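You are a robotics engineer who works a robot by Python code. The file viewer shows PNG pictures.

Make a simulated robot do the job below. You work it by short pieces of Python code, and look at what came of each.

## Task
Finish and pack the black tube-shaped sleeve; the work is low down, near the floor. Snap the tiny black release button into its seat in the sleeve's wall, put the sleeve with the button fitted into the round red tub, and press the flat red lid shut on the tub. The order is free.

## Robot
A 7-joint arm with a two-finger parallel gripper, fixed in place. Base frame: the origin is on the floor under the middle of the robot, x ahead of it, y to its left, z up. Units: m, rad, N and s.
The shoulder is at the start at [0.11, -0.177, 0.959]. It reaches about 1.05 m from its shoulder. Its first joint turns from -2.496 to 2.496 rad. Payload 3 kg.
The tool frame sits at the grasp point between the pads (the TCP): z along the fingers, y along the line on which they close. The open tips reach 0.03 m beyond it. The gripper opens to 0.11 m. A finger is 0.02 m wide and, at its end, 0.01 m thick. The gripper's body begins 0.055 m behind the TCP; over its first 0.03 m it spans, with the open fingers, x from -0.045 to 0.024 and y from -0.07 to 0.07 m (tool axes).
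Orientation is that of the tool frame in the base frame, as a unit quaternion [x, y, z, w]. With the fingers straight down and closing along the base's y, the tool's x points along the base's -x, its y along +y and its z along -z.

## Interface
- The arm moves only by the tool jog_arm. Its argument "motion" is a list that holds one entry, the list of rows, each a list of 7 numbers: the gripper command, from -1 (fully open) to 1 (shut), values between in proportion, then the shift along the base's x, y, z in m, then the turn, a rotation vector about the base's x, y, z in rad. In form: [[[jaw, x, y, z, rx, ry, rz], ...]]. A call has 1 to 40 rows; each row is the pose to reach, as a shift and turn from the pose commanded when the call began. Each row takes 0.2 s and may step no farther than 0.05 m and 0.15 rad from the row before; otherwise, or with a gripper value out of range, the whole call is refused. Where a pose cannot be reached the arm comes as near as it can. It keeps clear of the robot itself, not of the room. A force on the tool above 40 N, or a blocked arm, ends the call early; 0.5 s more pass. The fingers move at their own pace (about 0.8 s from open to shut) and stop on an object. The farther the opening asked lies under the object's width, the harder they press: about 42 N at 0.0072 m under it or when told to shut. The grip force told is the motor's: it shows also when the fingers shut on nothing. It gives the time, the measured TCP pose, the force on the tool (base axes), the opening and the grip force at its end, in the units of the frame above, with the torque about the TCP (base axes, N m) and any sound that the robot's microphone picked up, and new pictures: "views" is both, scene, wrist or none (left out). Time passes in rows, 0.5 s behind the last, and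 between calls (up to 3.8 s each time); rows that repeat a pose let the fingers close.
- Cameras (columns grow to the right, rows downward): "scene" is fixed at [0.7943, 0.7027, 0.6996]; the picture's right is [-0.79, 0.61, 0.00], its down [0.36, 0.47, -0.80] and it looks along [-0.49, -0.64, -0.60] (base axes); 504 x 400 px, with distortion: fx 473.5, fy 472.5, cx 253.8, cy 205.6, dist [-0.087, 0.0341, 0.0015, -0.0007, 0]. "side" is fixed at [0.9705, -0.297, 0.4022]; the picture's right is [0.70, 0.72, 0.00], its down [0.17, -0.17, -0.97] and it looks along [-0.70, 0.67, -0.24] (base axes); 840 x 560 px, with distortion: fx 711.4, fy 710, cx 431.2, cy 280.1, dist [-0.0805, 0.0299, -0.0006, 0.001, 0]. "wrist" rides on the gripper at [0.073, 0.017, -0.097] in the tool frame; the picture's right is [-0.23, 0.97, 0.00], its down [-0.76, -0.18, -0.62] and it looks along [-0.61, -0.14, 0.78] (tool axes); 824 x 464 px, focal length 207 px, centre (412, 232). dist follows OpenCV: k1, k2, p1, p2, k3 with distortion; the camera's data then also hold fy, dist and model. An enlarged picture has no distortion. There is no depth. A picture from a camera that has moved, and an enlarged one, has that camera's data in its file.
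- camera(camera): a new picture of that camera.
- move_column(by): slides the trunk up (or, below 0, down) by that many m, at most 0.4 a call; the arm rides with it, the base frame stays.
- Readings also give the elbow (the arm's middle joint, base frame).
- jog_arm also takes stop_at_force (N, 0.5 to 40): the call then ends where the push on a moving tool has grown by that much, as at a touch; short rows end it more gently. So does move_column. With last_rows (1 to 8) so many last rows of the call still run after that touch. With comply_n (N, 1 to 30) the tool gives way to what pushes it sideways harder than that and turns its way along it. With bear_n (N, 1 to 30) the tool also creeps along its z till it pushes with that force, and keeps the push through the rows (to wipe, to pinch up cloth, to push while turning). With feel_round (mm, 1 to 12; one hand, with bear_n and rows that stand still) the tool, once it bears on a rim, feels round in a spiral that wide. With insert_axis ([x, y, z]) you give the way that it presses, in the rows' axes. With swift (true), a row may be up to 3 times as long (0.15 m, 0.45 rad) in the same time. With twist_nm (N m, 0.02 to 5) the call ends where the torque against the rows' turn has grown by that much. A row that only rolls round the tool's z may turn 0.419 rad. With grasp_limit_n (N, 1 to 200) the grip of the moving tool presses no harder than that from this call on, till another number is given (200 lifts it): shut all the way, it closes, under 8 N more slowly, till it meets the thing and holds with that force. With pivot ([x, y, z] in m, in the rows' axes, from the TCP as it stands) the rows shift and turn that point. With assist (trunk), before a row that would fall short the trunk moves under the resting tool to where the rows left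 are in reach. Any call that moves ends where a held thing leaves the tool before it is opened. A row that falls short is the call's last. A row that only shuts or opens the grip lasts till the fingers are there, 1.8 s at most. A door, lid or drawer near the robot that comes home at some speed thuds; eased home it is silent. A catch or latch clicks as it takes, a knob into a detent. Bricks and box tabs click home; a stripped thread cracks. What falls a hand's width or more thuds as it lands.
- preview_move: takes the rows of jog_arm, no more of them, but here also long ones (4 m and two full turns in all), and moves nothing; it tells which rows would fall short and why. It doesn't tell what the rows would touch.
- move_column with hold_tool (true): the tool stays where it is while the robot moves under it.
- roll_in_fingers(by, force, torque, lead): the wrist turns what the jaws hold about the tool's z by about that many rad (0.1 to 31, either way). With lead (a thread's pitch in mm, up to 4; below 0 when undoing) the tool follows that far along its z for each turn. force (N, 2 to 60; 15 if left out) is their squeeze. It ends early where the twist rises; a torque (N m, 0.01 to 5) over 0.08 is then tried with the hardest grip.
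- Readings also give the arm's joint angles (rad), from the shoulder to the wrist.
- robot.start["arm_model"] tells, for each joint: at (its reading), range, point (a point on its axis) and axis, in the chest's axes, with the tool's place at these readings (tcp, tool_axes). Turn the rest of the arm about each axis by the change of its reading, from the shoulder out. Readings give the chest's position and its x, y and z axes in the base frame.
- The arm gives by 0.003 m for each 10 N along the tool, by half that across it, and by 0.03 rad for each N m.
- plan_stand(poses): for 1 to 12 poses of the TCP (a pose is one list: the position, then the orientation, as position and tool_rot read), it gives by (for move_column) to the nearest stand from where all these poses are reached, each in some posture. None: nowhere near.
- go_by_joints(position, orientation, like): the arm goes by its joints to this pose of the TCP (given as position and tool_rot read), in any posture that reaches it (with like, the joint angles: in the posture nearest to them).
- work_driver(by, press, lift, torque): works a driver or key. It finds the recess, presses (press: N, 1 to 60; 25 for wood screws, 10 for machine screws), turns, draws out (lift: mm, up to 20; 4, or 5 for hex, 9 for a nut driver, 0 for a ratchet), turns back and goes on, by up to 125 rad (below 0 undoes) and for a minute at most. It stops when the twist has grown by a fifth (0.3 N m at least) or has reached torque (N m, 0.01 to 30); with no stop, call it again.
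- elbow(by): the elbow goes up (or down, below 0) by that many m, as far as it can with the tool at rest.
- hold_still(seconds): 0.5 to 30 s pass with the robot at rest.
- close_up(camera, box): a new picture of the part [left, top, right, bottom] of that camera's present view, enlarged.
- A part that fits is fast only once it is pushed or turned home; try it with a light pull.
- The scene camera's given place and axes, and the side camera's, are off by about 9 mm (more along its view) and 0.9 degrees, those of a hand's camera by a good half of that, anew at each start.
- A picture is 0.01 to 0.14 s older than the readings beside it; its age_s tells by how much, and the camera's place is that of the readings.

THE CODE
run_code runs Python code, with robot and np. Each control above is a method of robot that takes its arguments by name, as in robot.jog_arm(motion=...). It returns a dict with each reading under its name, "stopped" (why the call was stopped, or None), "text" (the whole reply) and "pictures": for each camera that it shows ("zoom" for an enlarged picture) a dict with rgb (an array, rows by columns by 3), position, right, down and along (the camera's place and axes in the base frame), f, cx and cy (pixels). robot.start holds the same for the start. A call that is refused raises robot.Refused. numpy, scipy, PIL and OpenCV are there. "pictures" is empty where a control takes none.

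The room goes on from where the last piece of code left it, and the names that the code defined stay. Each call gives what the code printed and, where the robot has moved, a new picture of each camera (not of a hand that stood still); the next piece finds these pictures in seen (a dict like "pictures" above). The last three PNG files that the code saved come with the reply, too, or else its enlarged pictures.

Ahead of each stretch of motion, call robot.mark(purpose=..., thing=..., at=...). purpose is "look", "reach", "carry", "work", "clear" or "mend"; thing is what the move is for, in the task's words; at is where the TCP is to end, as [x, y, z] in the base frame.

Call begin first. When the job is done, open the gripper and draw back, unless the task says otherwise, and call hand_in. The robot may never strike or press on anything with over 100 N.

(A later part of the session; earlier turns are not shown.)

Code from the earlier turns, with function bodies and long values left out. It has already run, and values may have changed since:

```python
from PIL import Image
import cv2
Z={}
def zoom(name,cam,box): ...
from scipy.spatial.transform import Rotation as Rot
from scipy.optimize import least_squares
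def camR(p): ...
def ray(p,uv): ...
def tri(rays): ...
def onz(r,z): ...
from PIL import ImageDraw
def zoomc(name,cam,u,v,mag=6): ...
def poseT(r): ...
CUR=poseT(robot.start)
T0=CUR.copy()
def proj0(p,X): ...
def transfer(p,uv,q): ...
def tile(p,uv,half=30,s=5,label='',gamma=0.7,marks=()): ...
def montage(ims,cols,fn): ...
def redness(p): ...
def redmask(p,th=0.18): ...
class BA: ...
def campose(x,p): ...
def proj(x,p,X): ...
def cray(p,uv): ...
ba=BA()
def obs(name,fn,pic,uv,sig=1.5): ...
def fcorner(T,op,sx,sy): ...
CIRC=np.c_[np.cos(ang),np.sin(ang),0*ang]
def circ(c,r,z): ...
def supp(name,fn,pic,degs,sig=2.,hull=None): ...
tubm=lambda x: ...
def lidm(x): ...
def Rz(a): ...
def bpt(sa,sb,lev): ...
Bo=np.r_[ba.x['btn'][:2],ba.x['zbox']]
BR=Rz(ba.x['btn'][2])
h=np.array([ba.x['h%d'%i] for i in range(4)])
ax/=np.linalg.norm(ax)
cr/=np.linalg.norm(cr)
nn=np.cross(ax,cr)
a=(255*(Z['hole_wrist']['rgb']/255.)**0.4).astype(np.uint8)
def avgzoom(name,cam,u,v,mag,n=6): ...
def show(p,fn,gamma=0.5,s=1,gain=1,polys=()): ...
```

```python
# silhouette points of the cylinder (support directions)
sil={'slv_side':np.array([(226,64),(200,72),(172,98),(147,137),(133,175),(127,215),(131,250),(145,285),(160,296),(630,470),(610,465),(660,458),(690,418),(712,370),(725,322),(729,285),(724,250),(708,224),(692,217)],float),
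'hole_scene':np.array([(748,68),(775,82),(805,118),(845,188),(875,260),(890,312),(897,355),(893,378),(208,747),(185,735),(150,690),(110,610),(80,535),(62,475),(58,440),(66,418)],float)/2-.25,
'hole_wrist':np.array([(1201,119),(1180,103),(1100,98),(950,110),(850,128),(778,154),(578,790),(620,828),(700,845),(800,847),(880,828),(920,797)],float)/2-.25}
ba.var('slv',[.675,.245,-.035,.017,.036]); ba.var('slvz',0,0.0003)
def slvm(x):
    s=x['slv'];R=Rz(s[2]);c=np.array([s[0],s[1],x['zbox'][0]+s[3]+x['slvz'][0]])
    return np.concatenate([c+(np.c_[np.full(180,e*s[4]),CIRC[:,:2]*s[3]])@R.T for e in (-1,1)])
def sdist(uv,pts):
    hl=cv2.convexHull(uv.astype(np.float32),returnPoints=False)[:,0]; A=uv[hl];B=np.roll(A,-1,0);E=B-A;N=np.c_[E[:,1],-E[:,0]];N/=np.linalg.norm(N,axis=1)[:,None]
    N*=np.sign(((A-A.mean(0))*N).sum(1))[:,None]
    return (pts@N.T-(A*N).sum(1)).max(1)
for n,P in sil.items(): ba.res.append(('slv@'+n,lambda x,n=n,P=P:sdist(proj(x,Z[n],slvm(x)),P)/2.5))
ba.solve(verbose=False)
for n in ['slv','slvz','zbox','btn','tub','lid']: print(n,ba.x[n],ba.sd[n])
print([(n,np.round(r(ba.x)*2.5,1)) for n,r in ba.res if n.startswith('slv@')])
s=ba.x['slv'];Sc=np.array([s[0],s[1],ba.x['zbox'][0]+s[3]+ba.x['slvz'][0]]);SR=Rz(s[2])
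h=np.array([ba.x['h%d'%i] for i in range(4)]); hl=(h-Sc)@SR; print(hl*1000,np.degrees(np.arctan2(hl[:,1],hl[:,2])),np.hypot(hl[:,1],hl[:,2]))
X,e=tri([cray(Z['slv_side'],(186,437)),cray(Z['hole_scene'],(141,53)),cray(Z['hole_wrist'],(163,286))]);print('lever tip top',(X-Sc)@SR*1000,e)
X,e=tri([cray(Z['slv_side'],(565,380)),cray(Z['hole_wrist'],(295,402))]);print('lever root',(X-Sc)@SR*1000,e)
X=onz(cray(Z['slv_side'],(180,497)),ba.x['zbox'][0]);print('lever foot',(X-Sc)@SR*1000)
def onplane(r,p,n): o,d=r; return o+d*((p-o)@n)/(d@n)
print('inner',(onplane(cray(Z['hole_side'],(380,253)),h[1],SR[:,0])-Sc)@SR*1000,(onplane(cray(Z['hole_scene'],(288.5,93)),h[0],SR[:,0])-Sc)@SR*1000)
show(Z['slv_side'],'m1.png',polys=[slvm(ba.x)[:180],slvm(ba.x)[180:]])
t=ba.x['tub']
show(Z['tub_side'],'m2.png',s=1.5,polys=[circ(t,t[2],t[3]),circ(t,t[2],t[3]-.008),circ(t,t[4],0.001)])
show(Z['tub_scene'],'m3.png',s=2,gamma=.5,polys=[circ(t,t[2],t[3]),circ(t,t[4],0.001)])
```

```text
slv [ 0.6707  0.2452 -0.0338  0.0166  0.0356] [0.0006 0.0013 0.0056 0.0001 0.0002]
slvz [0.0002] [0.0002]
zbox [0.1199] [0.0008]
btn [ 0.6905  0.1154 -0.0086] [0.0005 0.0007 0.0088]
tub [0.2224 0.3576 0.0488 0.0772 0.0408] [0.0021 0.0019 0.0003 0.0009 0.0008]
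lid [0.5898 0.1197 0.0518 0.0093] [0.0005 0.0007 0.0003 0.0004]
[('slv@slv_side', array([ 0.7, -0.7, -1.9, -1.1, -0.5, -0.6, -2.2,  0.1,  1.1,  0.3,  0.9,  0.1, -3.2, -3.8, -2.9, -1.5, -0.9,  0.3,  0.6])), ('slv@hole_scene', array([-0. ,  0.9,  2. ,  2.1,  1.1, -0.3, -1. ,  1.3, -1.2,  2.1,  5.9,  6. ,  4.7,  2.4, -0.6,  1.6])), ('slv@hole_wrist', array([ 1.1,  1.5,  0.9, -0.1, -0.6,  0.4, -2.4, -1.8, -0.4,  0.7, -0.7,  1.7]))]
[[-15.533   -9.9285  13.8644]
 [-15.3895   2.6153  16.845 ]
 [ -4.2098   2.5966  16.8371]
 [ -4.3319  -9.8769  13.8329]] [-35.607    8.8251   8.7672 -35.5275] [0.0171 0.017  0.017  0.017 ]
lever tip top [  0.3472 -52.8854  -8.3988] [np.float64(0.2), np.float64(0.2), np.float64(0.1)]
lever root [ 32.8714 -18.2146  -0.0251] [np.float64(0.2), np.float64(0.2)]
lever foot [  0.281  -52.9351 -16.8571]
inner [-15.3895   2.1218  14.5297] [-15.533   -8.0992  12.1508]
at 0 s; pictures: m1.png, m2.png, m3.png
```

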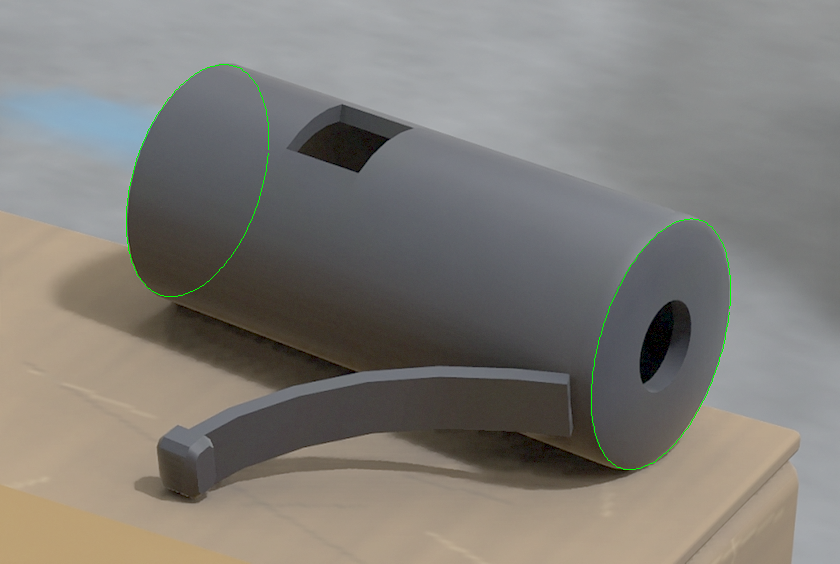

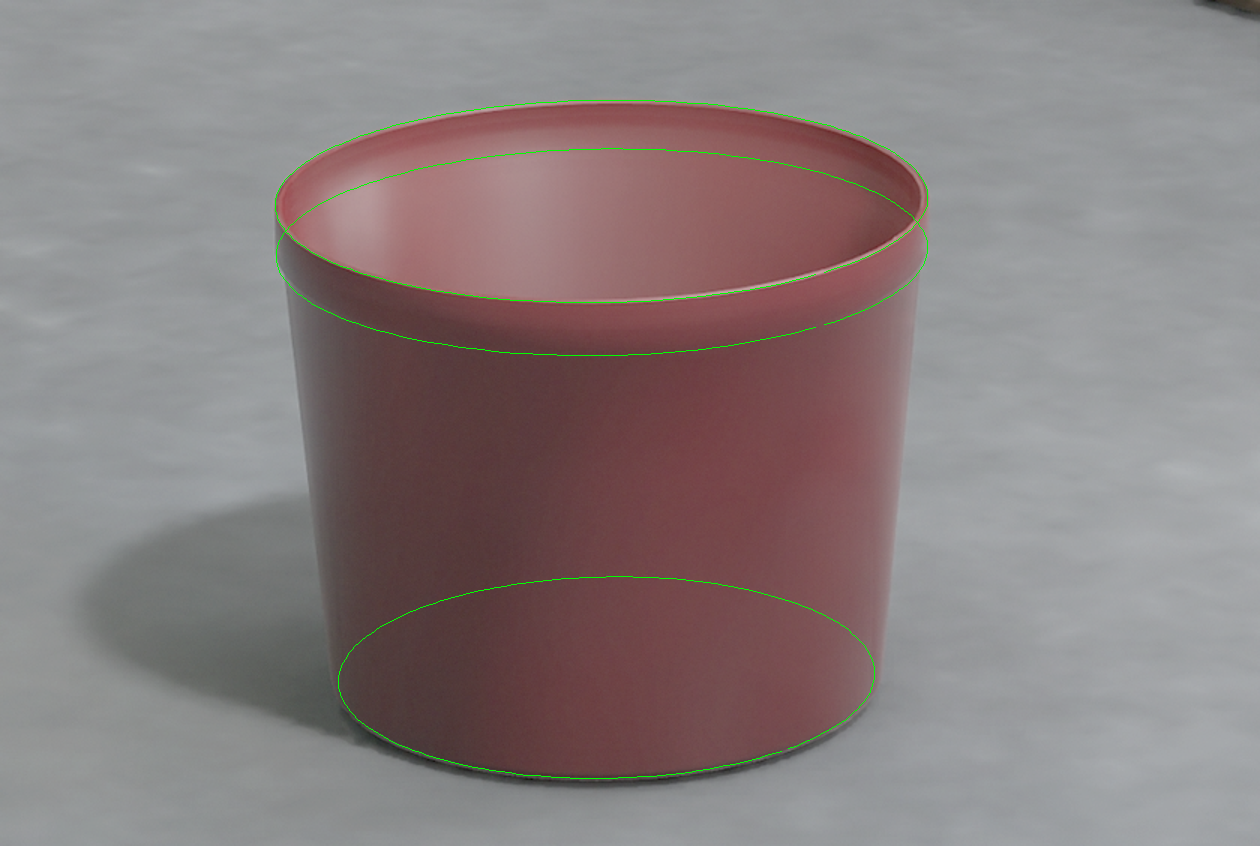

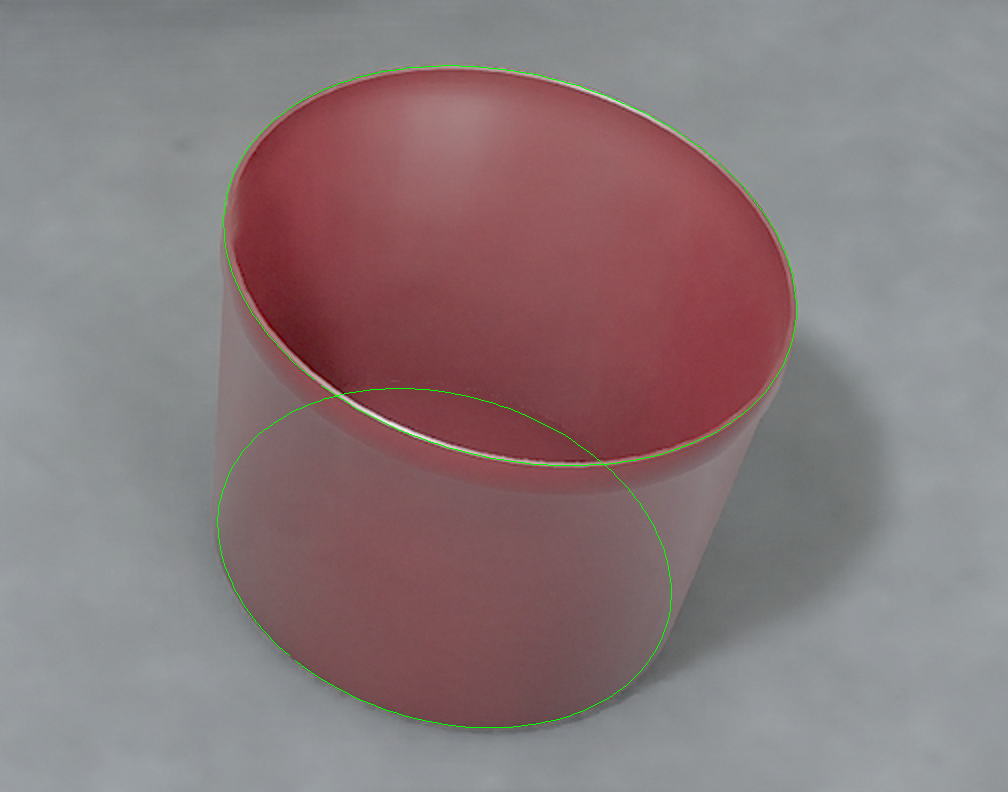

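```python
def Rx(a): return Rot.from_rotvec([a,0,0]).as_matrix()
RD=np.diag([-1.,1,-1])
def pose7(p,R): return [float(v) for v in np.r_[p,Rot.from_matrix(R).as_quat()]]
rad=np.radians
R_ins=Rz(-0.035)@Rx(rad(13.4))@RD
R_lev=Rz(-0.035)@Rx(rad(55))@Rz(-np.pi/2)@RD
print(R_lev)
PS={'btn':([.6905,.1154,.158],RD),'ins':(np.array([.6606,.2417,.1523])-R_ins[:,2]*.031,R_ins),
 'lev':(np.array([.671,.209,.130])-R_lev[:,2]*.03,R_lev),'tubin':([.222,.333,.07],Rz(-np.pi/2)@RD),'tubup':([.222,.333,.2],Rz(-np.pi/2)@RD),
 'tubin0':([.245,.358,.07],RD),'lid':([.59,.12,.152],RD),'lidon':([.222,.358,.10],RD)}
for n,(p,R) in PS.items(): print(n,robot.plan_stand(poses=[pose7(p,R)])['text'])
print(robot.plan_stand(poses=[pose7(p,R) for p,R in PS.values()])['text'])
CMD_p=np.array(robot.start['position']);CMD_R=Rot.from_quat(robot.start['tool_rot']).as_matrix()
def row(j,p,R): return [float(v) for v in np.r_[j,np.array(p)-CMD_p,Rot.from_matrix(R@CMD_R.T).as_rotvec()]]
for n,(p,R) in PS.items(): print(n,robot.preview_move(motion=[[row(-1,p,R)]])['text'])
```

```text
[[ 0.0201  0.9994  0.0287]
 [ 0.5732 -0.035   0.8187]
 [ 0.8192  0.     -0.5736]]
btn by: -0.2
ins by: -0.2
lev by: -0.2
tubin by: -0.2
tubup by: -0.1
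tubin0 by: -0.2
lid by: -0.2
lidon by: -0.2
by: None
btn would fall short: row 1 (row 1: the arm can't take that pose from this posture; short by 0.102 m and 0.0 rad; the last pose is in reach with the trunk moved by -0.2 m; with assist the robot looks for a place from which the rows are in reach)
ins would fall short: row 1 (row 1: the arm can't take that pose from this posture; short by 0.119 m and 0.105 rad; the last pose is in reach with the trunk moved by -0.2 m; with assist the robot looks for a place from which the rows are in reach)
lev would fall short: row 1 (row 1: the arm can't take that pose from this posture; short by 0.161 m and 1.065 rad; the last pose is in reach with the trunk moved by -0.2 m; with assist the robot looks for a place from which the rows are in reach)
tubin would fall short: row 1 (row 1: the arm is stretched; short by 0.075 m and 0.192 rad; the last pose is in reach with the trunk moved by -0.1 m; with assist the robot looks for a place from which the rows are in reach)
tubup every row is in reach
tubin0 would fall short: row 1 (row 1: the arm can't take that pose from this posture; short by 0.111 m and 0.0 rad; the last pose is in reach with the trunk moved by -0.15 m; with assist the robot looks for a place from which the rows are in reach)
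lid would fall short: row 1 (row 1: the arm can't take that pose from this posture; short by 0.031 m and 0.0 rad; the last pose is in reach with the trunk moved by -0.05 m; with assist the robot looks for a place from which the rows are in reach)
lidon would fall short: row 1 (row 1: the arm can't take that pose from this posture; short by 0.07 m and 0.0 rad; the last pose is in reach with the trunk moved by -0.1 m; with assist the robot looks for a place from which the rows are in reach)
at 0 s; pictures: scene, wrist, side
```

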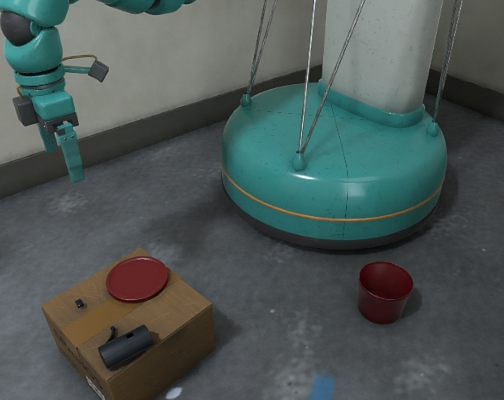

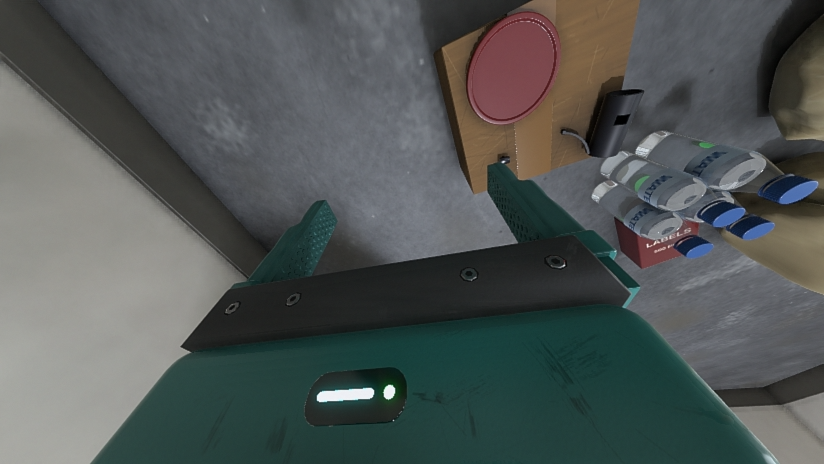

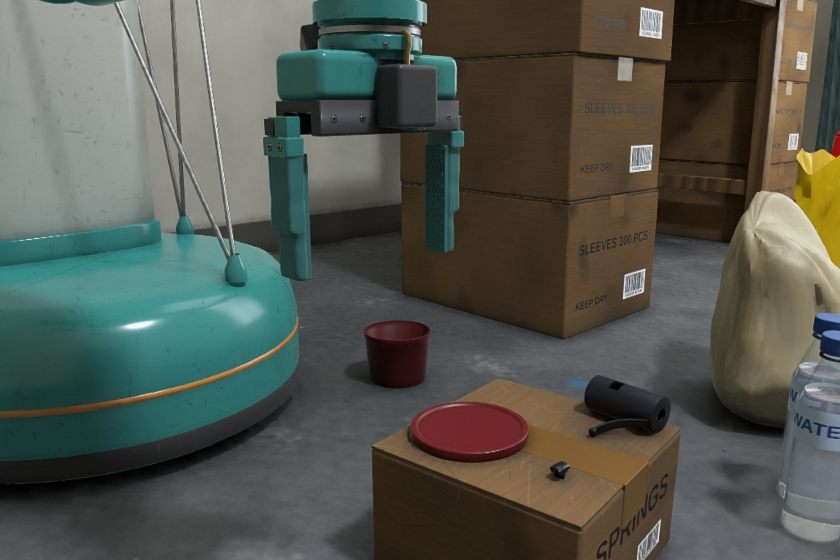

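```python
AM=robot.start['arm_model'];Q0=np.array(AM['at']);QR=np.array(AM['range']);AP=np.array(AM['point']);AA=np.array(AM['axis']);AN=np.linalg.norm(AA,axis=1)
CH=np.array(robot.start['chest position'])
def fk(q,dz=0):
    R=np.eye(3);t=CH+np.array([0,0,dz]);pts=[]
    for i in range(7):
        pts.append(R@AP[i]+t); Ri=cv2.Rodrigues(AA[i]*(q[i]-Q0[i]))[0]; t=t+R@(AP[i]-Ri@AP[i]); R=R@Ri
    return R@np.array(AM['tcp'])+t,R@np.array(AM['tool_axes']).T,np.array(pts)
def ik(p,R,dz,q0=Q0):
    def f(q):
        a,b,_=fk(q,dz); return np.r_[(a-p)*1000,Rot.from_matrix(b@R.T).as_rotvec()*300,0.5*((q-QR.mean(1))/(QR[:,1]-QR[:,0])*2)**3]
    o=least_squares(f,np.clip(q0,QR[:,0]+1e-3,QR[:,1]-1e-3),bounds=(QR[:,0],QR[:,1]),max_nfev=200); return o.x,np.linalg.norm(o.fun[:6])
for dz in (-.16,-.2,-.23,-.26):
    print(dz)
    for n,(p,R) in PS.items():
        q,e=ik(np.array(p),R,dz); print('  ',n,round(e,1),q.round(2),'margin',(np.minimum(q-QR[:,0],QR[:,1]-q)*AN).min().round(2),'elbow',fk(q,dz)[2][3].round(2))
for S in (['btn','ins'],['btn','ins','lev'],['btn','tubin'],['btn','tubup'],['tubin','tubup'],['tubin','lid','lidon'],['btn','ins','lev','tubin','lid','lidon']):
    print(S,robot.plan_stand(poses=[pose7(*PS[n]) for n in S])['text'])
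```

```text
-0.16
   btn 72.0 [-0.46  0.28 -0.01  0.21 -0.01 -0.52  0.47] margin 0.47 elbow [ 0.44 -0.01  0.46]
   ins 75.7 [-0.56  0.29  0.    0.21  0.18 -0.49  0.61] margin 0.58 elbow [0.42 0.02 0.47]
   lev 72.8 [-0.27  0.22  0.05  0.16  1.05 -0.38  1.5 ] margin 0.89 elbow [ 0.44 -0.1   0.4 ]
   tubin 9.2 [-1.35  0.21 -0.01  0.21 -0.01 -0.49  2.92] margin 0.08 elbow [0.18 0.15 0.39]
   tubup 0.0 [-0.95  0.17 -0.46  0.33 -0.83 -0.64  2.72] margin 0.12 elbow [0.14 0.14 0.43]
   tubin0 31.0 [-1.31  0.22 -0.01  0.21 -0.01 -0.49  1.32] margin 0.59 elbow [0.19 0.15 0.4 ]
   lid 6.1 [-0.55  0.26 -0.01  0.21 -0.01 -0.54  0.55] margin 0.41 elbow [0.42 0.01 0.44]
   lidon 13.4 [-1.36  0.23 -0.01  0.21 -0.01 -0.51  1.36] margin 0.52 elbow [0.18 0.16 0.41]
-0.2
   btn 60.1 [-0.46  0.3  -0.01  0.21 -0.01 -0.55  0.47] margin 0.39 elbow [ 0.45 -0.01  0.44]
   ins 64.6 [-0.56  0.31  0.    0.21  0.19 -0.51  0.62] margin 0.5 elbow [0.43 0.02 0.45]
   lev 54.9 [-0.28  0.24  0.06  0.16  1.05 -0.4   1.54] margin 0.84 elbow [ 0.45 -0.1   0.38]
   tubin 0.0 [-1.06  0.2  -0.25  0.23 -0.4  -0.53  2.92] margin 0.09 elbow [0.18 0.15 0.36]
   tubup 0.0 [-0.97  0.18 -0.49  0.36 -0.92 -0.68  2.66] margin 0.01 elbow [0.12 0.14 0.4 ]
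   tubin0 13.0 [-1.31  0.24 -0.01  0.21 -0.01 -0.52  1.32] margin 0.5 elbow [0.2  0.16 0.38]
   lid 0.0 [-0.54  0.33 -0.01  0.13 -0.01 -0.5   0.55] margin 0.55 elbow [0.44 0.03 0.47]
   lidon 0.0 [-1.32  0.28 -0.03  0.16 -0.04 -0.49  1.37] margin 0.57 elbow [0.19 0.18 0.42]
-0.23
   btn 52.5 [-0.46  0.31 -0.01  0.21 -0.   -0.57  0.47] margin 0.33 elbow [ 0.45 -0.01  0.42]
   ins 57.7 [-0.56  0.32  0.    0.21  0.19 -0.53  0.63] margin 0.45 elbow [0.43 0.03 0.43]
   lev 42.7 [-0.28  0.26  0.06  0.16  1.04 -0.41  1.58] margin 0.8 elbow [ 0.46 -0.1   0.37]
   tubin 0.0 [-0.96  0.18 -0.36  0.27 -0.6  -0.57  2.85] margin 0.15 elbow [0.16 0.14 0.34]
   tubup 0.0 [-0.9   0.19 -0.57  0.34 -1.04 -0.68  2.67] margin 0.0 elbow [0.12 0.14 0.4 ]
   tubin0 0.9 [-1.31  0.25 -0.01  0.21 -0.01 -0.54  1.32] margin 0.43 elbow [0.2  0.17 0.36]
   lid 0.0 [-0.44  0.36 -0.09  0.09 -0.08 -0.48  0.6 ] margin 0.6 elbow [0.45 0.02 0.47]
   lidon 0.0 [-1.19  0.32 -0.13  0.1  -0.15 -0.46  1.44] margin 0.66 elbow [0.2  0.19 0.43]
-0.26
   btn 46.2 [-0.46  0.33 -0.01  0.21 -0.   -0.59  0.47] margin 0.27 elbow [ 0.45 -0.    0.41]
   ins 52.1 [-0.56  0.34  0.    0.21  0.19 -0.55  0.64] margin 0.39 elbow [0.44 0.03 0.42]
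   lev 31.7 [-0.28  0.27  0.06  0.16  1.04 -0.43  1.61] margin 0.76 elbow [ 0.47 -0.1   0.35]
   tubin 0.0 [-0.94  0.17 -0.42  0.3  -0.73 -0.61  2.78] margin 0.21 elbow [0.15 0.14 0.32]
   tubup 4.5 [-0.82  0.2  -0.63  0.32 -1.09 -0.68  2.73] margin 0.0 elbow [0.13 0.14 0.4 ]
   tubin0 0.0 [-1.22  0.32 -0.08  0.11 -0.09 -0.47  1.36] margin 0.63 elbow [0.21 0.19 0.4 ]
   lid 0.0 [-0.45  0.39 -0.07  0.06 -0.05 -0.47  0.6 ] margin 0.62 elbow [0.45 0.02 0.48]
   lidon 0.0 [-1.15  0.35 -0.16  0.07 -0.16 -0.45  1.47] margin 0.69 elbow [0.21 0.2  0.44]
['btn', 'ins'] by: -0.2
['btn', 'ins', 'lev'] by: -0.2
['btn', 'tubin'] by: -0.2
['btn', 'tubup'] by: None
['tubin', 'tubup'] by: -0.1
['tubin', 'lid', 'lidon'] by: -0.2
['btn', 'ins', 'lev', 'tubin', 'lid', 'lidon'] by: -0.2
at 0 s; pictures: scene, wrist, side
```

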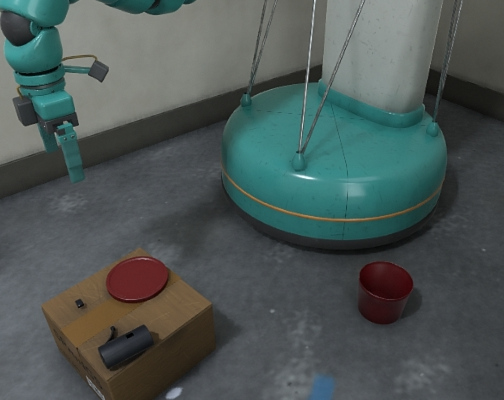

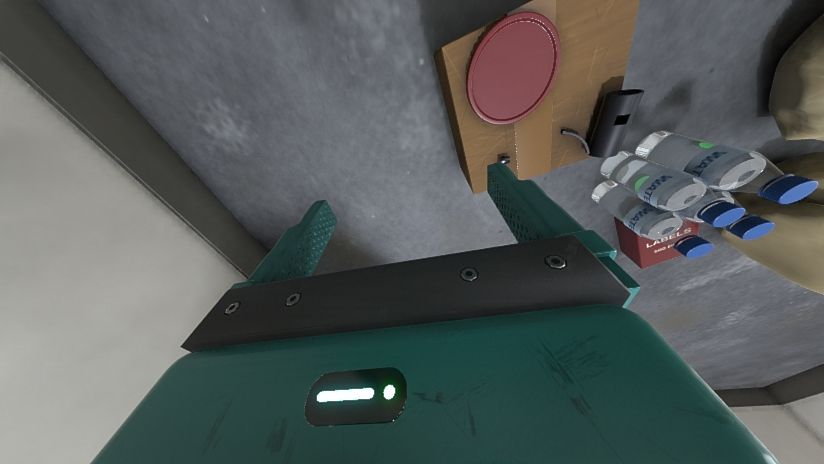

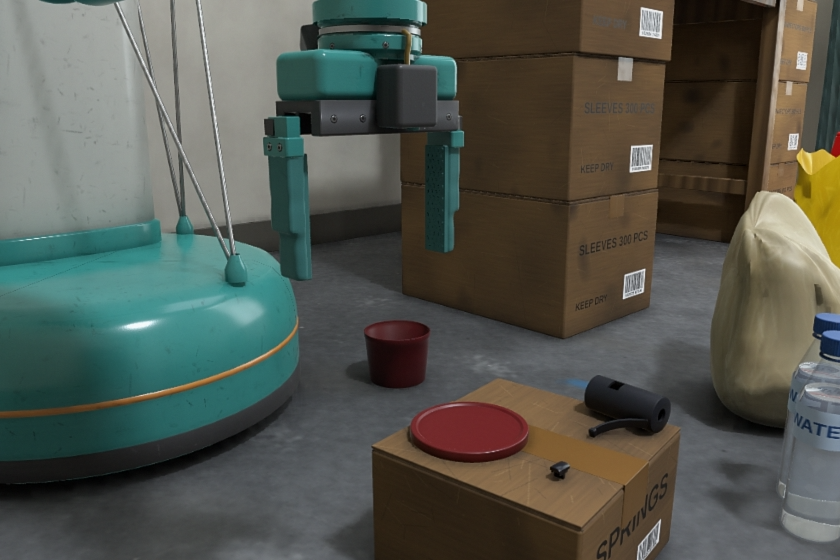

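```python
for z in (.3315,.36,.39):
    print(z,robot.preview_move(motion=[[row(0.4,[.6905,.1154,z],RD)]])['text'])
for z in (.19,.21,.23):
    print(z,robot.plan_stand(poses=[pose7([.6905,.1154,z],RD)])['text'])
for d in (0.01,0.02,0.03,.05):
    print(d,robot.plan_stand(poses=[pose7(PS['ins'][0]+np.array([.8,.6,0])*d,R_ins)])['text'],robot.plan_stand(poses=[pose7(np.array(PS['btn'][0])+np.array([.9,.45,0])*d,RD)])['text'],robot.plan_stand(poses=[pose7(PS['lev'][0]+np.array([.8,.6,0])*d,R_lev)])['text'])
```

```text
0.3315 every row is in reach
0.36 every row is in reach
0.39 every row is in reach
0.19 by: -0.2
0.21 by: -0.2
0.23 by: -0.2
0.01 by: -0.2 by: None by: -0.2
0.02 by: None by: None by: -0.2
0.03 by: None by: None by: None
0.05 by: None by: None by: None
at 0 s; pictures: scene, wrist, side
```

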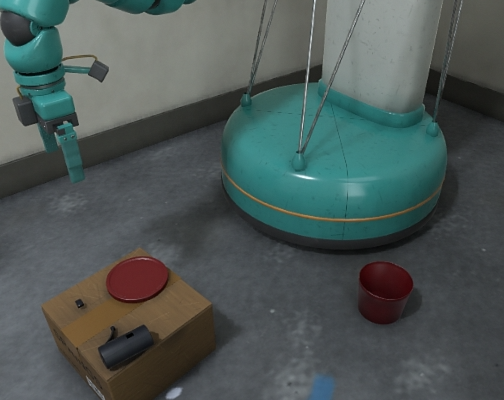

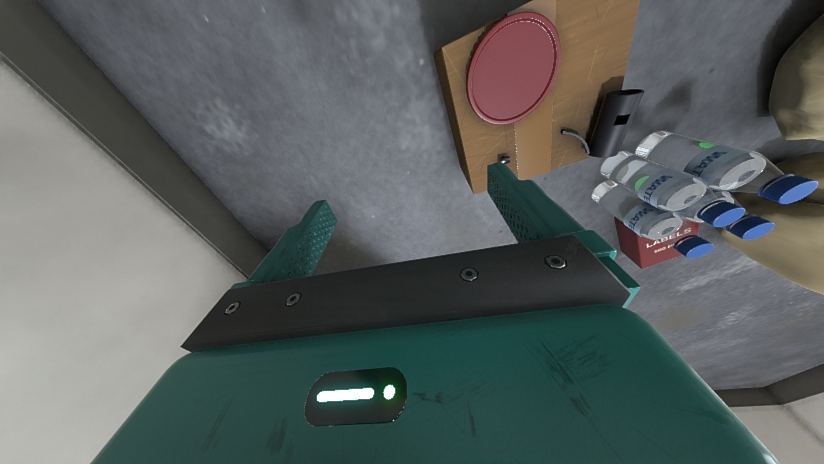

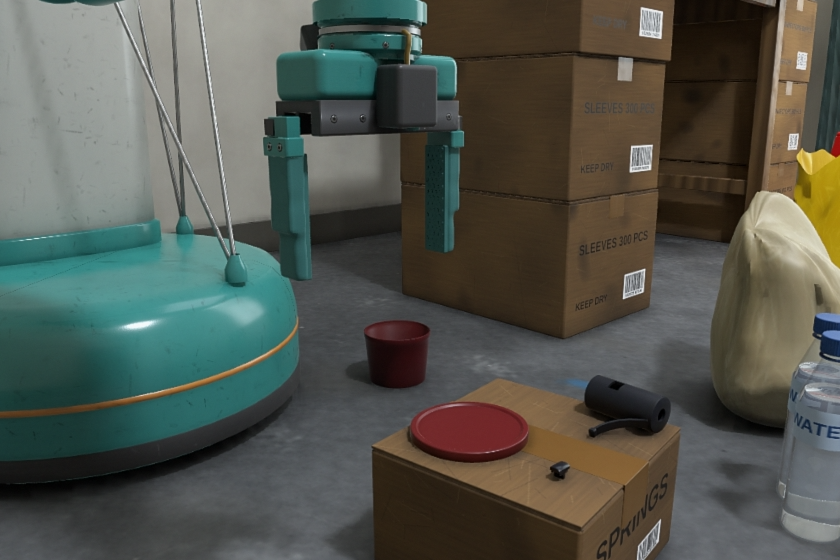

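```python
for dz in (.2,.23,.26):
    for n,dirn in (('btn',[.9,.45,0]),('ins',[.8,.6,0]),('lev',[.8,.6,0])):
        out=[]
        for d in (0,.01,.02,.03,.04,.05):
            t=robot.preview_move(motion=[[row(0.4,np.array(PS[n][0])+np.array(dirn)*d+[0,0,dz],PS[n][1])]])['text']; out.append('every' in t)
        print(dz,n,out)
```

```text
0.2 btn [True, True, False, False, False, False]
0.2 ins [True, True, False, False, False, False]
0.2 lev [True, True, True, True, False, False]
0.23 btn [True, True, True, False, False, False]
0.23 ins [True, True, True, False, False, False]
0.23 lev [True, True, True, True, True, False]
0.26 btn [True, True, True, False, False, False]
0.26 ins [True, True, True, True, False, False]
0.26 lev [True, True, True, True, True, True]
at 0 s; pictures: scene, wrist, side
```

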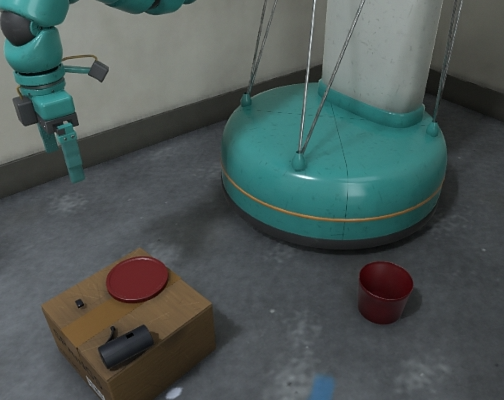

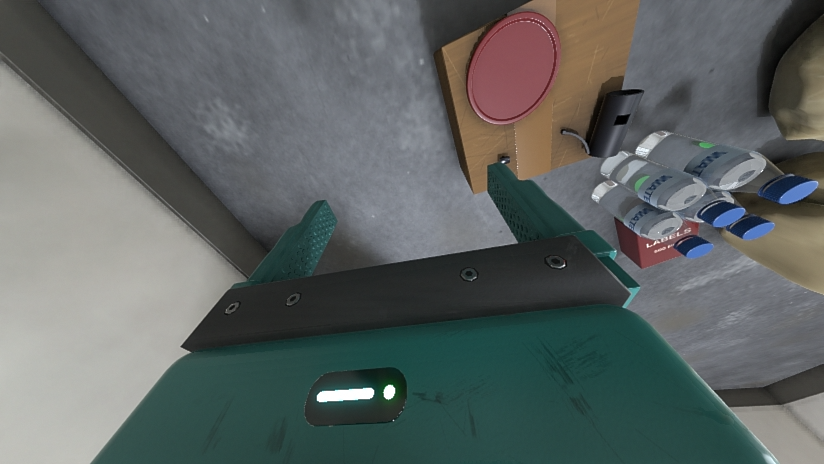

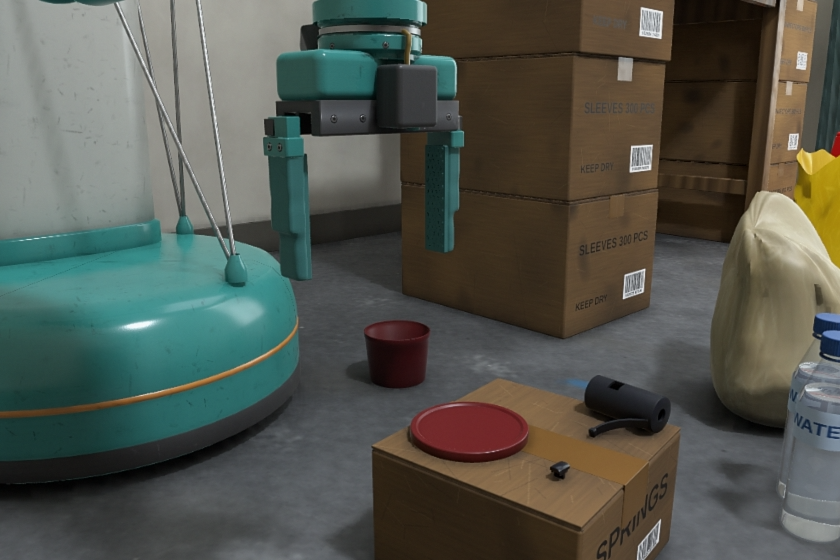

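```python
from scipy.spatial.transform import Slerp
from scipy.interpolate import PchipInterpolator
JAW=-1.;LAST=robot.start
def jaw(w): return float(np.clip(1-w/0.055,-1,1))
def took(r,resync=False,quiet=False):
    global CUR,LAST,CMD_p,CMD_R
    LAST=r;CUR=poseT(r)
    if resync: CMD_p=CUR[:3,3].copy();CMD_R=CUR[:3,:3].copy()
    if not quiet: print(r['text'])
    return r
def line(p,R=None,j=None,n=None,v=0.035,w=0.11):
    R=CMD_R if R is None else R; j=JAW if j is None else j; p=np.array(p,float)
    rv=Rot.from_matrix(R@CMD_R.T).as_rotvec()
    if n is None: n=int(max(2,np.ceil(1.5*max(np.linalg.norm(p-CMD_p)/v,np.linalg.norm(rv)/w))))
    s=np.arange(1,n+1)/n; s=s*s*(3-2*s)
    return [(j,CMD_p+(p-CMD_p)*a,Rot.from_rotvec(rv*a).as_matrix()@CMD_R) for a in s]
def prev(path): return robot.preview_move(motion=[[row(*w) for w in path]])['text']
def run(path,**kw):
    global CMD_p,CMD_R,JAW
    r=robot.jog_arm(motion=[[row(*w) for w in path]],**kw)
    JAW,CMD_p,CMD_R=path[-1][0],np.array(path[-1][1],float),path[-1][2].copy()
    return took(r,resync=bool(r['stopped']) or 'bear_n' in kw or 'comply_n' in kw)
B=ba.x['btn'];R_b=Rz(B[2])@RD
robot.mark(purpose='reach',thing='tiny black release button',at=[B[0],B[1],0.1585])
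r=run(line([B[0],B[1],.3315],R_b,jaw(.026)))
if not r['stopped']:
    took(robot.move_column(by=-0.145),True)
    took(robot.move_column(by=-0.075,hold_tool=True),True)
```

```text
t: 2.1
position: [0.6898, 0.1157, 0.3334]
tool_rot: [0.004, 1.0, 0.001, 0.001]
wrist_force: [-0.2, 0.1, 0.6]
wrist_torque: [0.0, 0.0, -0.01]
opening: 0.0254
gripper_force: 0.1
joint angles: [-0.469, 0.44, 0.0, -0.016, -0.002, -0.417, 0.476]
elbow: [0.5163, 0.0281, 0.6695]
joints allow a turn about the tool's z of: [0.0, 0.0]
trunk travel left (down, up): [-0.266, 0.624]
chest position: [0.0019, -0.0003, 0.8733]
chest axes: [[1.0, 0.0, -0.0021], [0.0, 1.0, 0.0003], [0.0021, -0.0003, 1.0]]
t: 4.5
position: [0.6897, 0.1154, 0.1883]
tool_rot: [0.004, 1.0, 0.001, 0.002]
wrist_force: [0.1, -0.1, -0.7]
wrist_torque: [0.01, -0.02, 0.01]
opening: 0.0254
gripper_force: 0.2
joint angles: [-0.468, 0.44, 0.0, -0.014, -0.002, -0.419, 0.476]
elbow: [0.5155, 0.0277, 0.5239]
trunk travel left (down, up): [-0.121, 0.769]
chest position: [0.0017, 0.0004, 0.728]
chest axes: [[1.0, 0.0001, -0.0022], [-0.0001, 1.0, 0.0003], [0.0022, -0.0003, 1.0]]
t: 6.2
position: [0.6883, 0.1147, 0.1887]
tool_rot: [0.004, 1.0, 0.001, 0.002]
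wrist_force: [0.3, -0.3, -0.2]
wrist_torque: [0.0, -0.01, -0.04]
opening: 0.0254
gripper_force: 0.1
joint angles: [-0.471, 0.567, 0.002, -0.168, -0.002, -0.342, 0.476]
elbow: [0.534, 0.0399, 0.5588]
trunk travel left (down, up): [-0.046, 0.844]
chest position: [0.0008, 0.0003, 0.6554]
chest axes: [[1.0, 0.0, -0.0022], [0.0, 1.0, 0.0003], [0.0022, -0.0003, 1.0]]
at 6 s; pictures: scene, wrist, side
```

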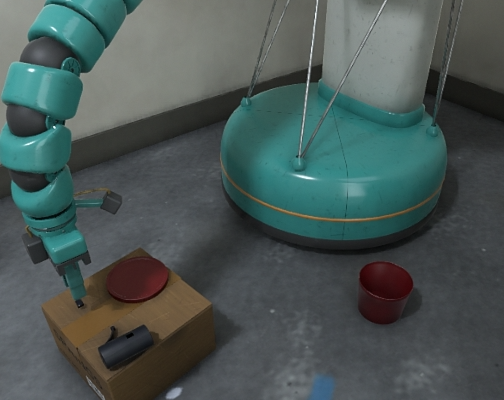

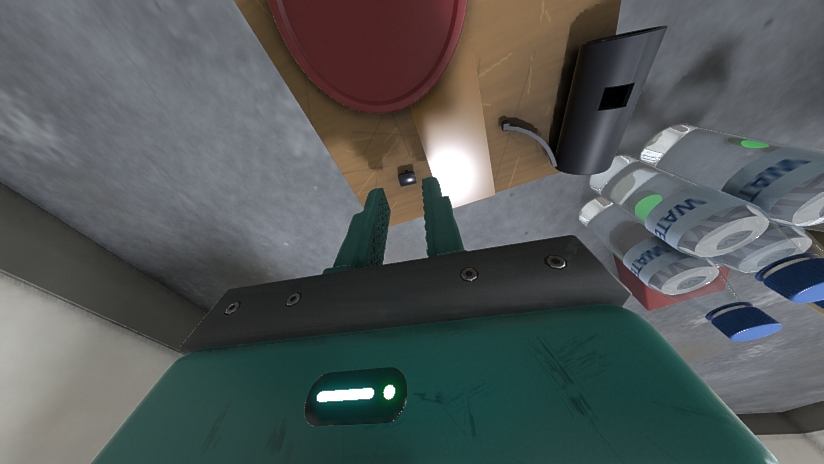

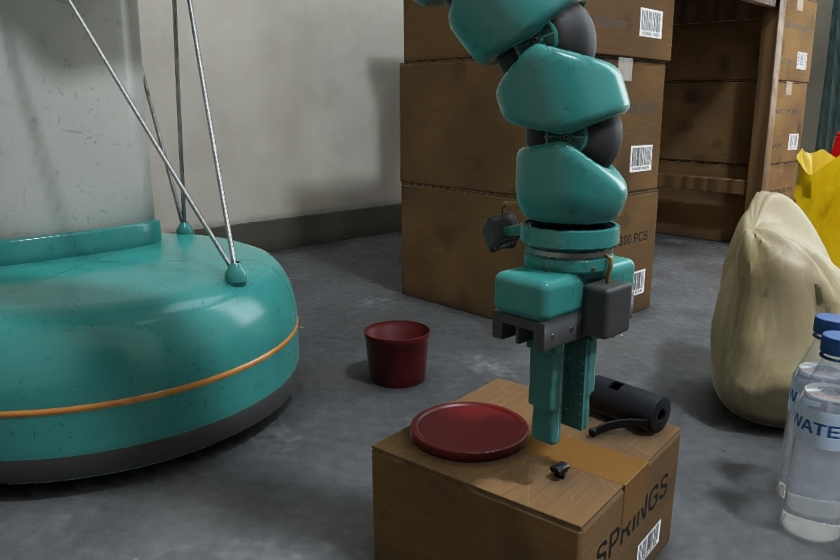

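```python
T1=CUR.copy();OP1=LAST['opening']
zoomc('g1_side','side',562,450,mag=7);zoomc('g1_wrist','wrist',405,188,mag=8);zoomc('h1_wrist','wrist',615,97,mag=6);zoomc('g1_scene','scene',78,290,mag=7)
ims=[]
def ptile(pic,X,label,**k):
    c=proj(ba.x,Z[pic],X)[0]; return tile(Z[pic],c,label='%s %s %.1f %.1f'%(pic,label,*c),marks=[c],**k)
for pic,L in (('g1_side',[(-1,-1),(1,1),(-1,1)]),('g1_wrist',[(1,-1),(-1,-1),(1,1),(-1,1)])):
    for sx,sy in L: ims.append(ptile(pic,fcorner(T1,OP1,sx,sy)(ba.x),'f%d%d'%(sx,sy)))
for sa,sb in ((-1,-1),(-1,1),(1,1),(1,-1)): ims.append(ptile('g1_wrist',bpt(sa,sb,2)(ba.x),'b%d%d'%(sa,sb),gamma=.5))
for i in range(4): ims.append(ptile('h1_wrist',ba.x['h%d'%i],'h%d'%i,gamma=.5))
montage(ims,5,'m1.png');show(Z['g1_side'],'m2.png',.7);show(Z['g1_wrist'],'m3.png',.6)
```

```text
at 6 s; pictures: m1.png, m2.png, m3.png
```

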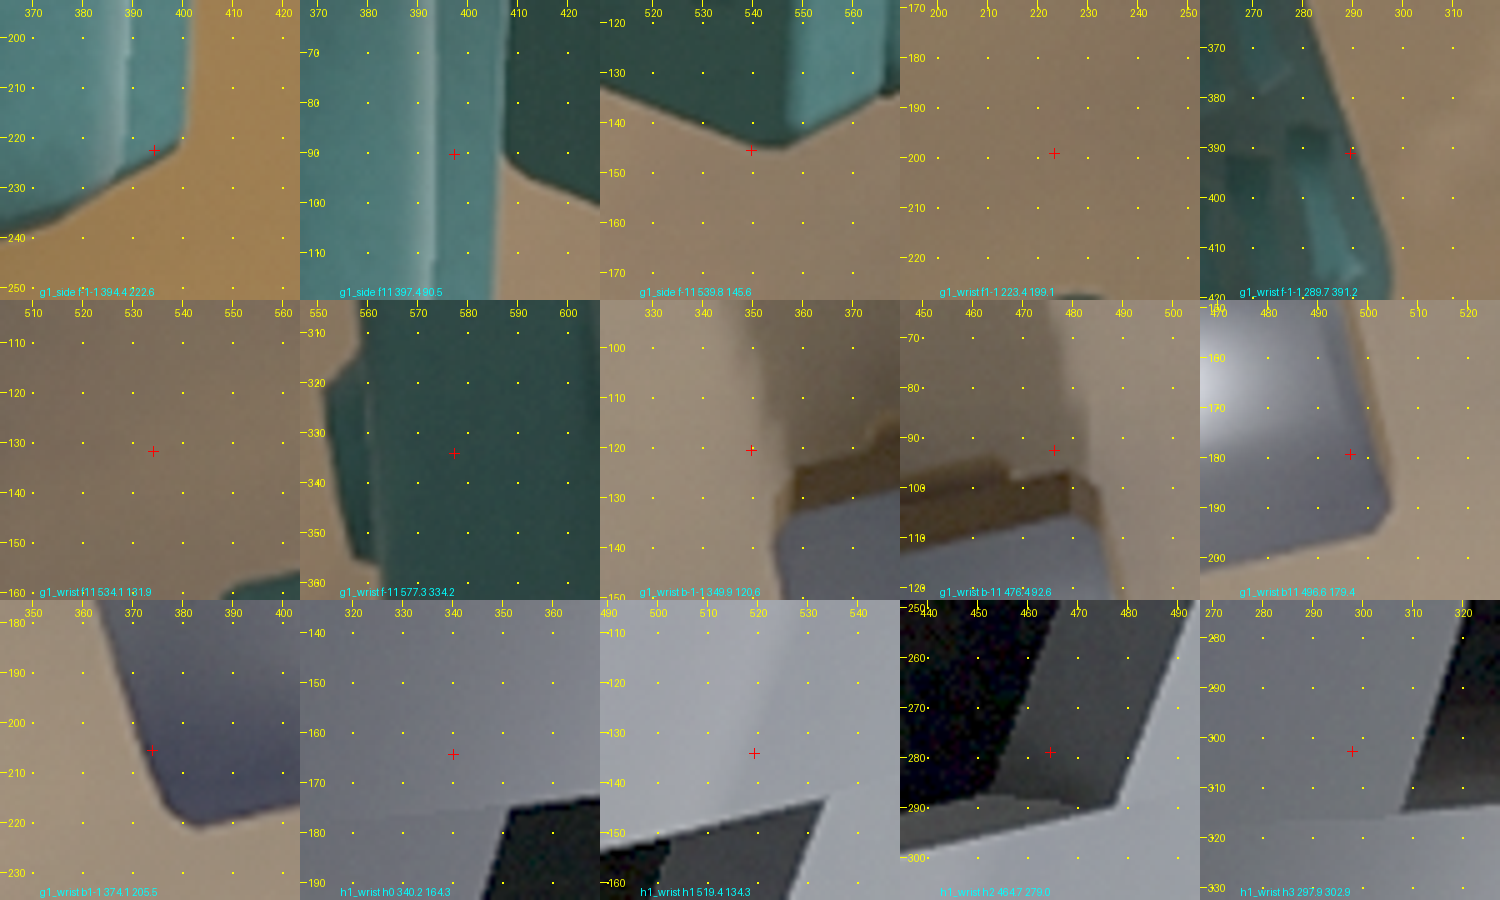

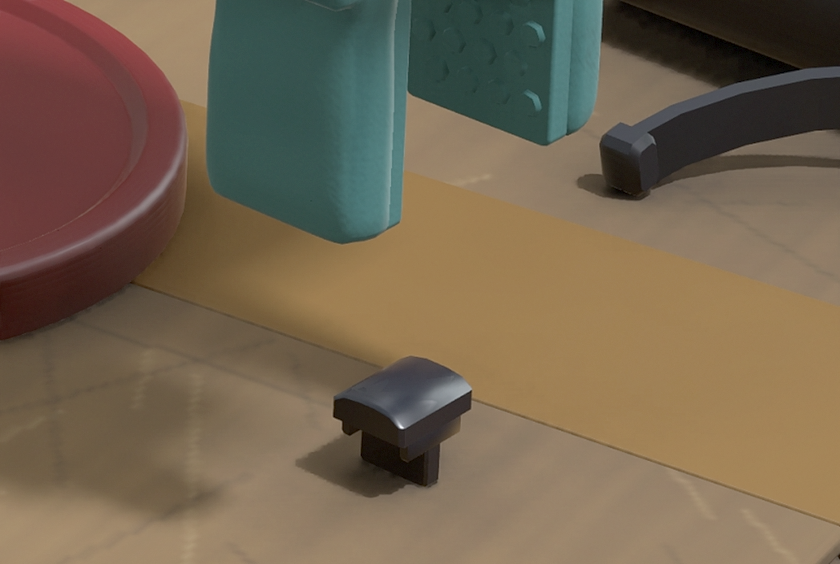

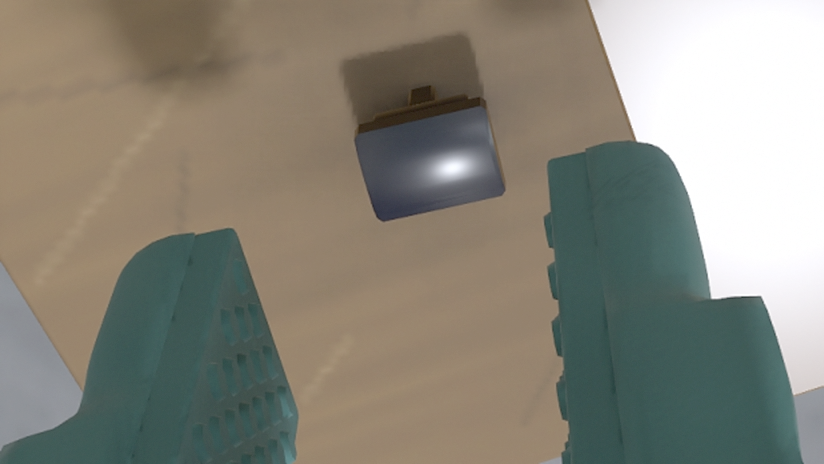

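```python
for n in ['btn_wrist','fingA_wrist','hA_wrist','g1_wrist','h1_wrist']:
    p=Z[n];T=p['tool']; print(n,p['position'],T[:3,:3].T@(p['position']-T[:3,3]),Rot.from_matrix(T[:3,:3].T@camR(p)).as_rotvec(),p['f'],p['cx'],p['cy'])
print({k:v for k,v in seen['wrist'].items() if k!='rgb'})
r=robot.camera(camera='wrist');print(r['text'],r.keys())
```

```text
btn_wrist [0.5505 0.0044 0.427 ] [ 0.074   0.0171 -0.0954] [-0.48   -0.6023  1.7224] 3305.1 -1076.0 1392.0
fingA_wrist [0.5505 0.0044 0.427 ] [ 0.074   0.0171 -0.0954] [-0.48   -0.6023  1.7224] 1702.1 1170.1 347.4
hA_wrist [0.5505 0.0044 0.427 ] [ 0.074   0.0171 -0.0954] [-0.48   -0.6023  1.7224] 3298.7 -2925.5 2052.5
g1_wrist [0.6161 0.1328 0.2855] [ 0.072   0.0177 -0.0971] [-0.4783 -0.602   1.7229] 1652.5 468.0 584.0
h1_wrist [0.6161 0.1328 0.2855] [ 0.072   0.0177 -0.0971] [-0.4783 -0.602   1.7229] 1238.3 -805.0 1041.3
{'position': array([0.6161, 0.1328, 0.2855]), 'right': array([0.2342, 0.9722, 0.003 ]), 'down': array([ 0.758 , -0.1846,  0.6256]), 'along': array([ 0.6087, -0.1443, -0.7802]), 'f': 206.6, 'cx': 412.0, 'cy': 232.0, 'age_s': 0.028}
taken dict_keys(['stopped', 'text', 'taken', 'pictures'])
at 6 s; pictures: none, as the robot has not moved
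```

```python
TOOLS={'T0':T0,'T1':T1}
MR=T1[:3,:3].T@camR(Z['g1_wrist']);MP=np.array([.073,.017,-.097])
for p in Z.values():
    if p['cam']=='wrist': p['tk']='T1' if np.allclose(p['tool'],T1) else 'T0'
def rodr(v): return cv2.Rodrigues(np.ascontiguousarray(v,dtype=float))[0]
def toolpose(x,k):
    T=TOOLS[k];e=x.get(k,np.zeros(6)); return rodr(e[:3])@T[:3,:3],T[:3,3]+e[3:]
def campose(x,p):
    c=x[p['cam']]
    if p['cam']=='wrist':
        R,t=toolpose(x,p['tk']); return R@MR@rodr(c[:3]),t+R@(MP+MR@c[3:])
    if '_R' not in p: p['_R']=camR(p)
    R=p['_R']; return R@rodr(c[:3]),p['position']+R@c[3:]
def tpt(k,fn):
    def g(x):
        R,t=toolpose(x,k); return R@fn(x)+t
    return g
def fcorner(k,op,sx,sy): return tpt(k,lambda x:np.array([sx*x['fing'][0],sy*(op/2+x['fing'][1]),x['fing'][2]]))
ba.res=[(n,r) for n,r in ba.res if not n.startswith('f@')]
for k in TOOLS: ba.var(k,np.zeros(6),[.002]*3+[.0008]*3)
for pic,uv,sx,sy,sg in [('fingA_side',(496,498.5),-1,-1,2),('fingB_side',(281,489),1,1,2),('fingB_side',(414,515.5),-1,1,2),('fing_scene',(161,203.5),-1,-1,1.5),('fing_scene',(221,184.5),1,-1,1.5),
    ('fingA_wrist',(459.5,79),1,-1,2),('fingA_wrist',(559,261),-1,-1,2),('fingB_wrist',(224.5,83),1,1,2),('fingB_wrist',(225,309),-1,1,4)]:
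    obs('f',fcorner('T0',0.1099,sx,sy),pic,uv,sg)
for pic,uv,sx,sy,sg in [('g1_side',(400.5,222.3),-1,-1,1.2),('g1_side',(546,146),-1,1,1.2),('g1_wrist',(234,226.5),1,-1,1.5),('g1_wrist',(547,158.5),1,1,1.5)]:
    obs('f',fcorner('T1',OP1,sx,sy),pic,uv,sg)
for uv,sa,sb in (((356,135.5),-1,-1),((483,107),-1,1),((503.5,193),1,1),((380,219),1,-1)): obs('b',bpt(sa,sb,2),'g1_wrist',uv,1.5)
for i,uv in enumerate([(351.5,175.3),(533.5,143),(477.5,289.5),(307.5,315)]): obs('h%d'%i,(lambda x,i=i:x['h%d'%i]),'h1_wrist',uv,1.5)
ba.solve()
```

```text
cost 29.452439902455644
scene [ 0.0115  0.0023  0.0146  0.0035 -0.0027  0.0175] +- [0.0021 0.0023 0.0017 0.002  0.0021 0.0022]
side [ 0.0015 -0.0025 -0.0022  0.0022  0.0009 -0.0108] +- [0.001  0.0023 0.0012 0.0013 0.001  0.0015]
wrist [ 0.002   0.0028 -0.0031  0.0041  0.005   0.0018] +- [0.0025 0.0021 0.0014 0.0003 0.0006 0.0006]
fing [0.0098 0.0008 0.0301] +- [0.0001 0.0001 0.0006]
zbox [0.1198] +- [0.0007]
ztape [0.0004] +- [0.0002]
c_mm [0.5462 0.0436] +- [0.0007 0.0007]
c_pm [0.7415 0.0706] +- [0.0007 0.0007]
c_pp [0.7143 0.2675] +- [0.0008 0.0009]
c_mp [0.5191 0.2401] +- [0.0009 0.0009]
t_pm [0.7333 0.1412] +- [0.0007 0.0007]
t_pp [0.7267 0.1887] +- [0.0007 0.0008]
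t_mp [0.5282 0.1608] +- [0.0008 0.0008]
h0 [0.6542 0.2359 0.1506] +- [0.0007 0.0008 0.0007]
h1 [0.6547 0.2485 0.1535] +- [0.0007 0.0008 0.0007]
h2 [0.6659 0.2481 0.1535] +- [0.0007 0.0008 0.0007]
h3 [0.6655 0.2355 0.1506] +- [0.0007 0.0008 0.0007]
tub [0.2213 0.3572 0.0488 0.0771 0.0409] +- [0.0017 0.0014 0.0002 0.0008 0.0008]
tubz0 [0.001] +- [0.0008]
lid [0.5893 0.1197 0.0518 0.0093] +- [0.0007 0.0007 0.0002 0.0004]
lidr [0.0011] +- [0.0007]
btn [ 0.69    0.1154 -0.0071] +- [0.0006 0.0006 0.0067]
bdim [0.0047 0.0065 0.0098 0.0075] +- [0.     0.0001 0.0002 0.0002]
slv [ 0.6701  0.2453 -0.033   0.0166  0.0356] +- [0.0007 0.0008 0.0057 0.0001 0.0001]
slvz [0.0002] +- [0.0002]
T0 [-0.0003 -0.      0.0011 -0.0003 -0.0001 -0.0001] +- [0.0013 0.0018 0.0016 0.0006 0.0006 0.0006]
T1 [ 0.0001 -0.     -0.0012  0.0003  0.0001  0.0001] +- [0.0017 0.0019 0.0016 0.0006 0.0006 0.0005]
c_mm@c_mm_scene 0.2; c_mm@c_mm_side 0.5; c_mm@c_mm_wrist 0.3; c_pm@c_pm_scene 0.5; c_pm@c_pm_side 0.4; c_pm@c_pm_wrist 0.2; c_pp@c_pp_scene 0.5; c_pp@c_pp_side 0.4; c_mp@c_mp_scene 0.1; c_mp@c_mp_side 0.2; t_pm@t_pm_scene 0.5; t_pm@t_pm_side 0.2; t_pp@t_pp_scene 0.6; t_pp@t_pp_side 0.2; t_pp@t_pp_wrist 0.2; t_mp@t_mp_scene 0.2; t_mp@t_mp_side 0.3; h0@hole_side 0.1; h0@hole_scene 0.5; h0@hole_wrist 0.3; h1@hole_side 0.2; h1@hole_scene 0.2; h1@hole_wrist 0.5; h2@hole_side 0.1; h2@hole_scene 0.1; h2@hole_wrist 0.3; h3@hole_side 0.2; h3@hole_scene 0.6; h3@hole_wrist 0.2; tub@tub_side 0.2; tub@tub_scene 0.2; lid@lid_side 0.3; lid@lid_scene 0.3; lid@lid_wrist 0.4; b@btn_side 0.2; b@btn_side 0.2; b@btn_side 0.2; b@btn_side 0.1; b@btn_side 0.2; b@btn_side 0.3; b@btn_scene 0.2; b@btn_scene 0.4; b@btn_scene 0.2; b@btn_scene 0.3; b@btn_scene 0.2; b@btn_scene 0.3; b@btn_wrist 0.3; b@btn_wrist 0.1; b@btn_wrist 0.3; b@btn_wrist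 0.3; slv@slv_side 0.7; slv@hole_scene 1.1; slv@hole_wrist 0.5; f@fingA_side 0.3; f@fingB_side 0.5; f@fingB_side 0.5; f@fing_scene 0.3; f@fing_scene 0.2; f@fingA_wrist 0.2; f@fingA_wrist 0.3; f@fingB_wrist 0.2; f@fingB_wrist 0.3; f@g1_side 0.2; f@g1_side 0.4; f@g1_wrist 0.2; f@g1_wrist 0.5; b@g1_wrist 0.2; b@g1_wrist 0.1; b@g1_wrist 0.1; b@g1_wrist 0.3; h0@h1_wrist 0.1; h1@h1_wrist 0.3; h2@h1_wrist 0.1; h3@h1_wrist 0.2
at 6 s; pictures: none, as the robot has not moved
```

```python
B=ba.x['btn'].copy();R_b=Rz(B[2])@RD;G=np.array([B[0],B[1],0.158])
path=line(G,R_b,n=5);print(prev(path))
r=run(path)
zoomc('g2_side','side',562,462,mag=10);zoomc('g2_wrist','wrist',408,196,mag=8)
```

```text
every row is in reach
t: 8.3
position: [0.6913, 0.1159, 0.1581]
tool_rot: [0.003, 1.0, -0.001, -0.001]
wrist_force: [-0.6, -0.6, -0.4]
wrist_torque: [-0.01, 0.04, -0.02]
opening: 0.0254
gripper_force: 0.0
joint angles: [-0.469, 0.524, 0.0, -0.12, 0.0, -0.365, 0.476]
elbow: [0.5321, 0.0385, 0.5227]
joints allow a turn about the tool's z of: [2.618, -3.491]
trunk travel left (down, up): [-0.046, 0.844]
chest position: [0.0007, 0.0003, 0.6556]
chest axes: [[1.0, 0.0, -0.0022], [0.0, 1.0, 0.0003], [0.0022, -0.0003, 1.0]]
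at 8 s; pictures: scene, wrist, side, 172_zoom.png, 173_zoom.png
```

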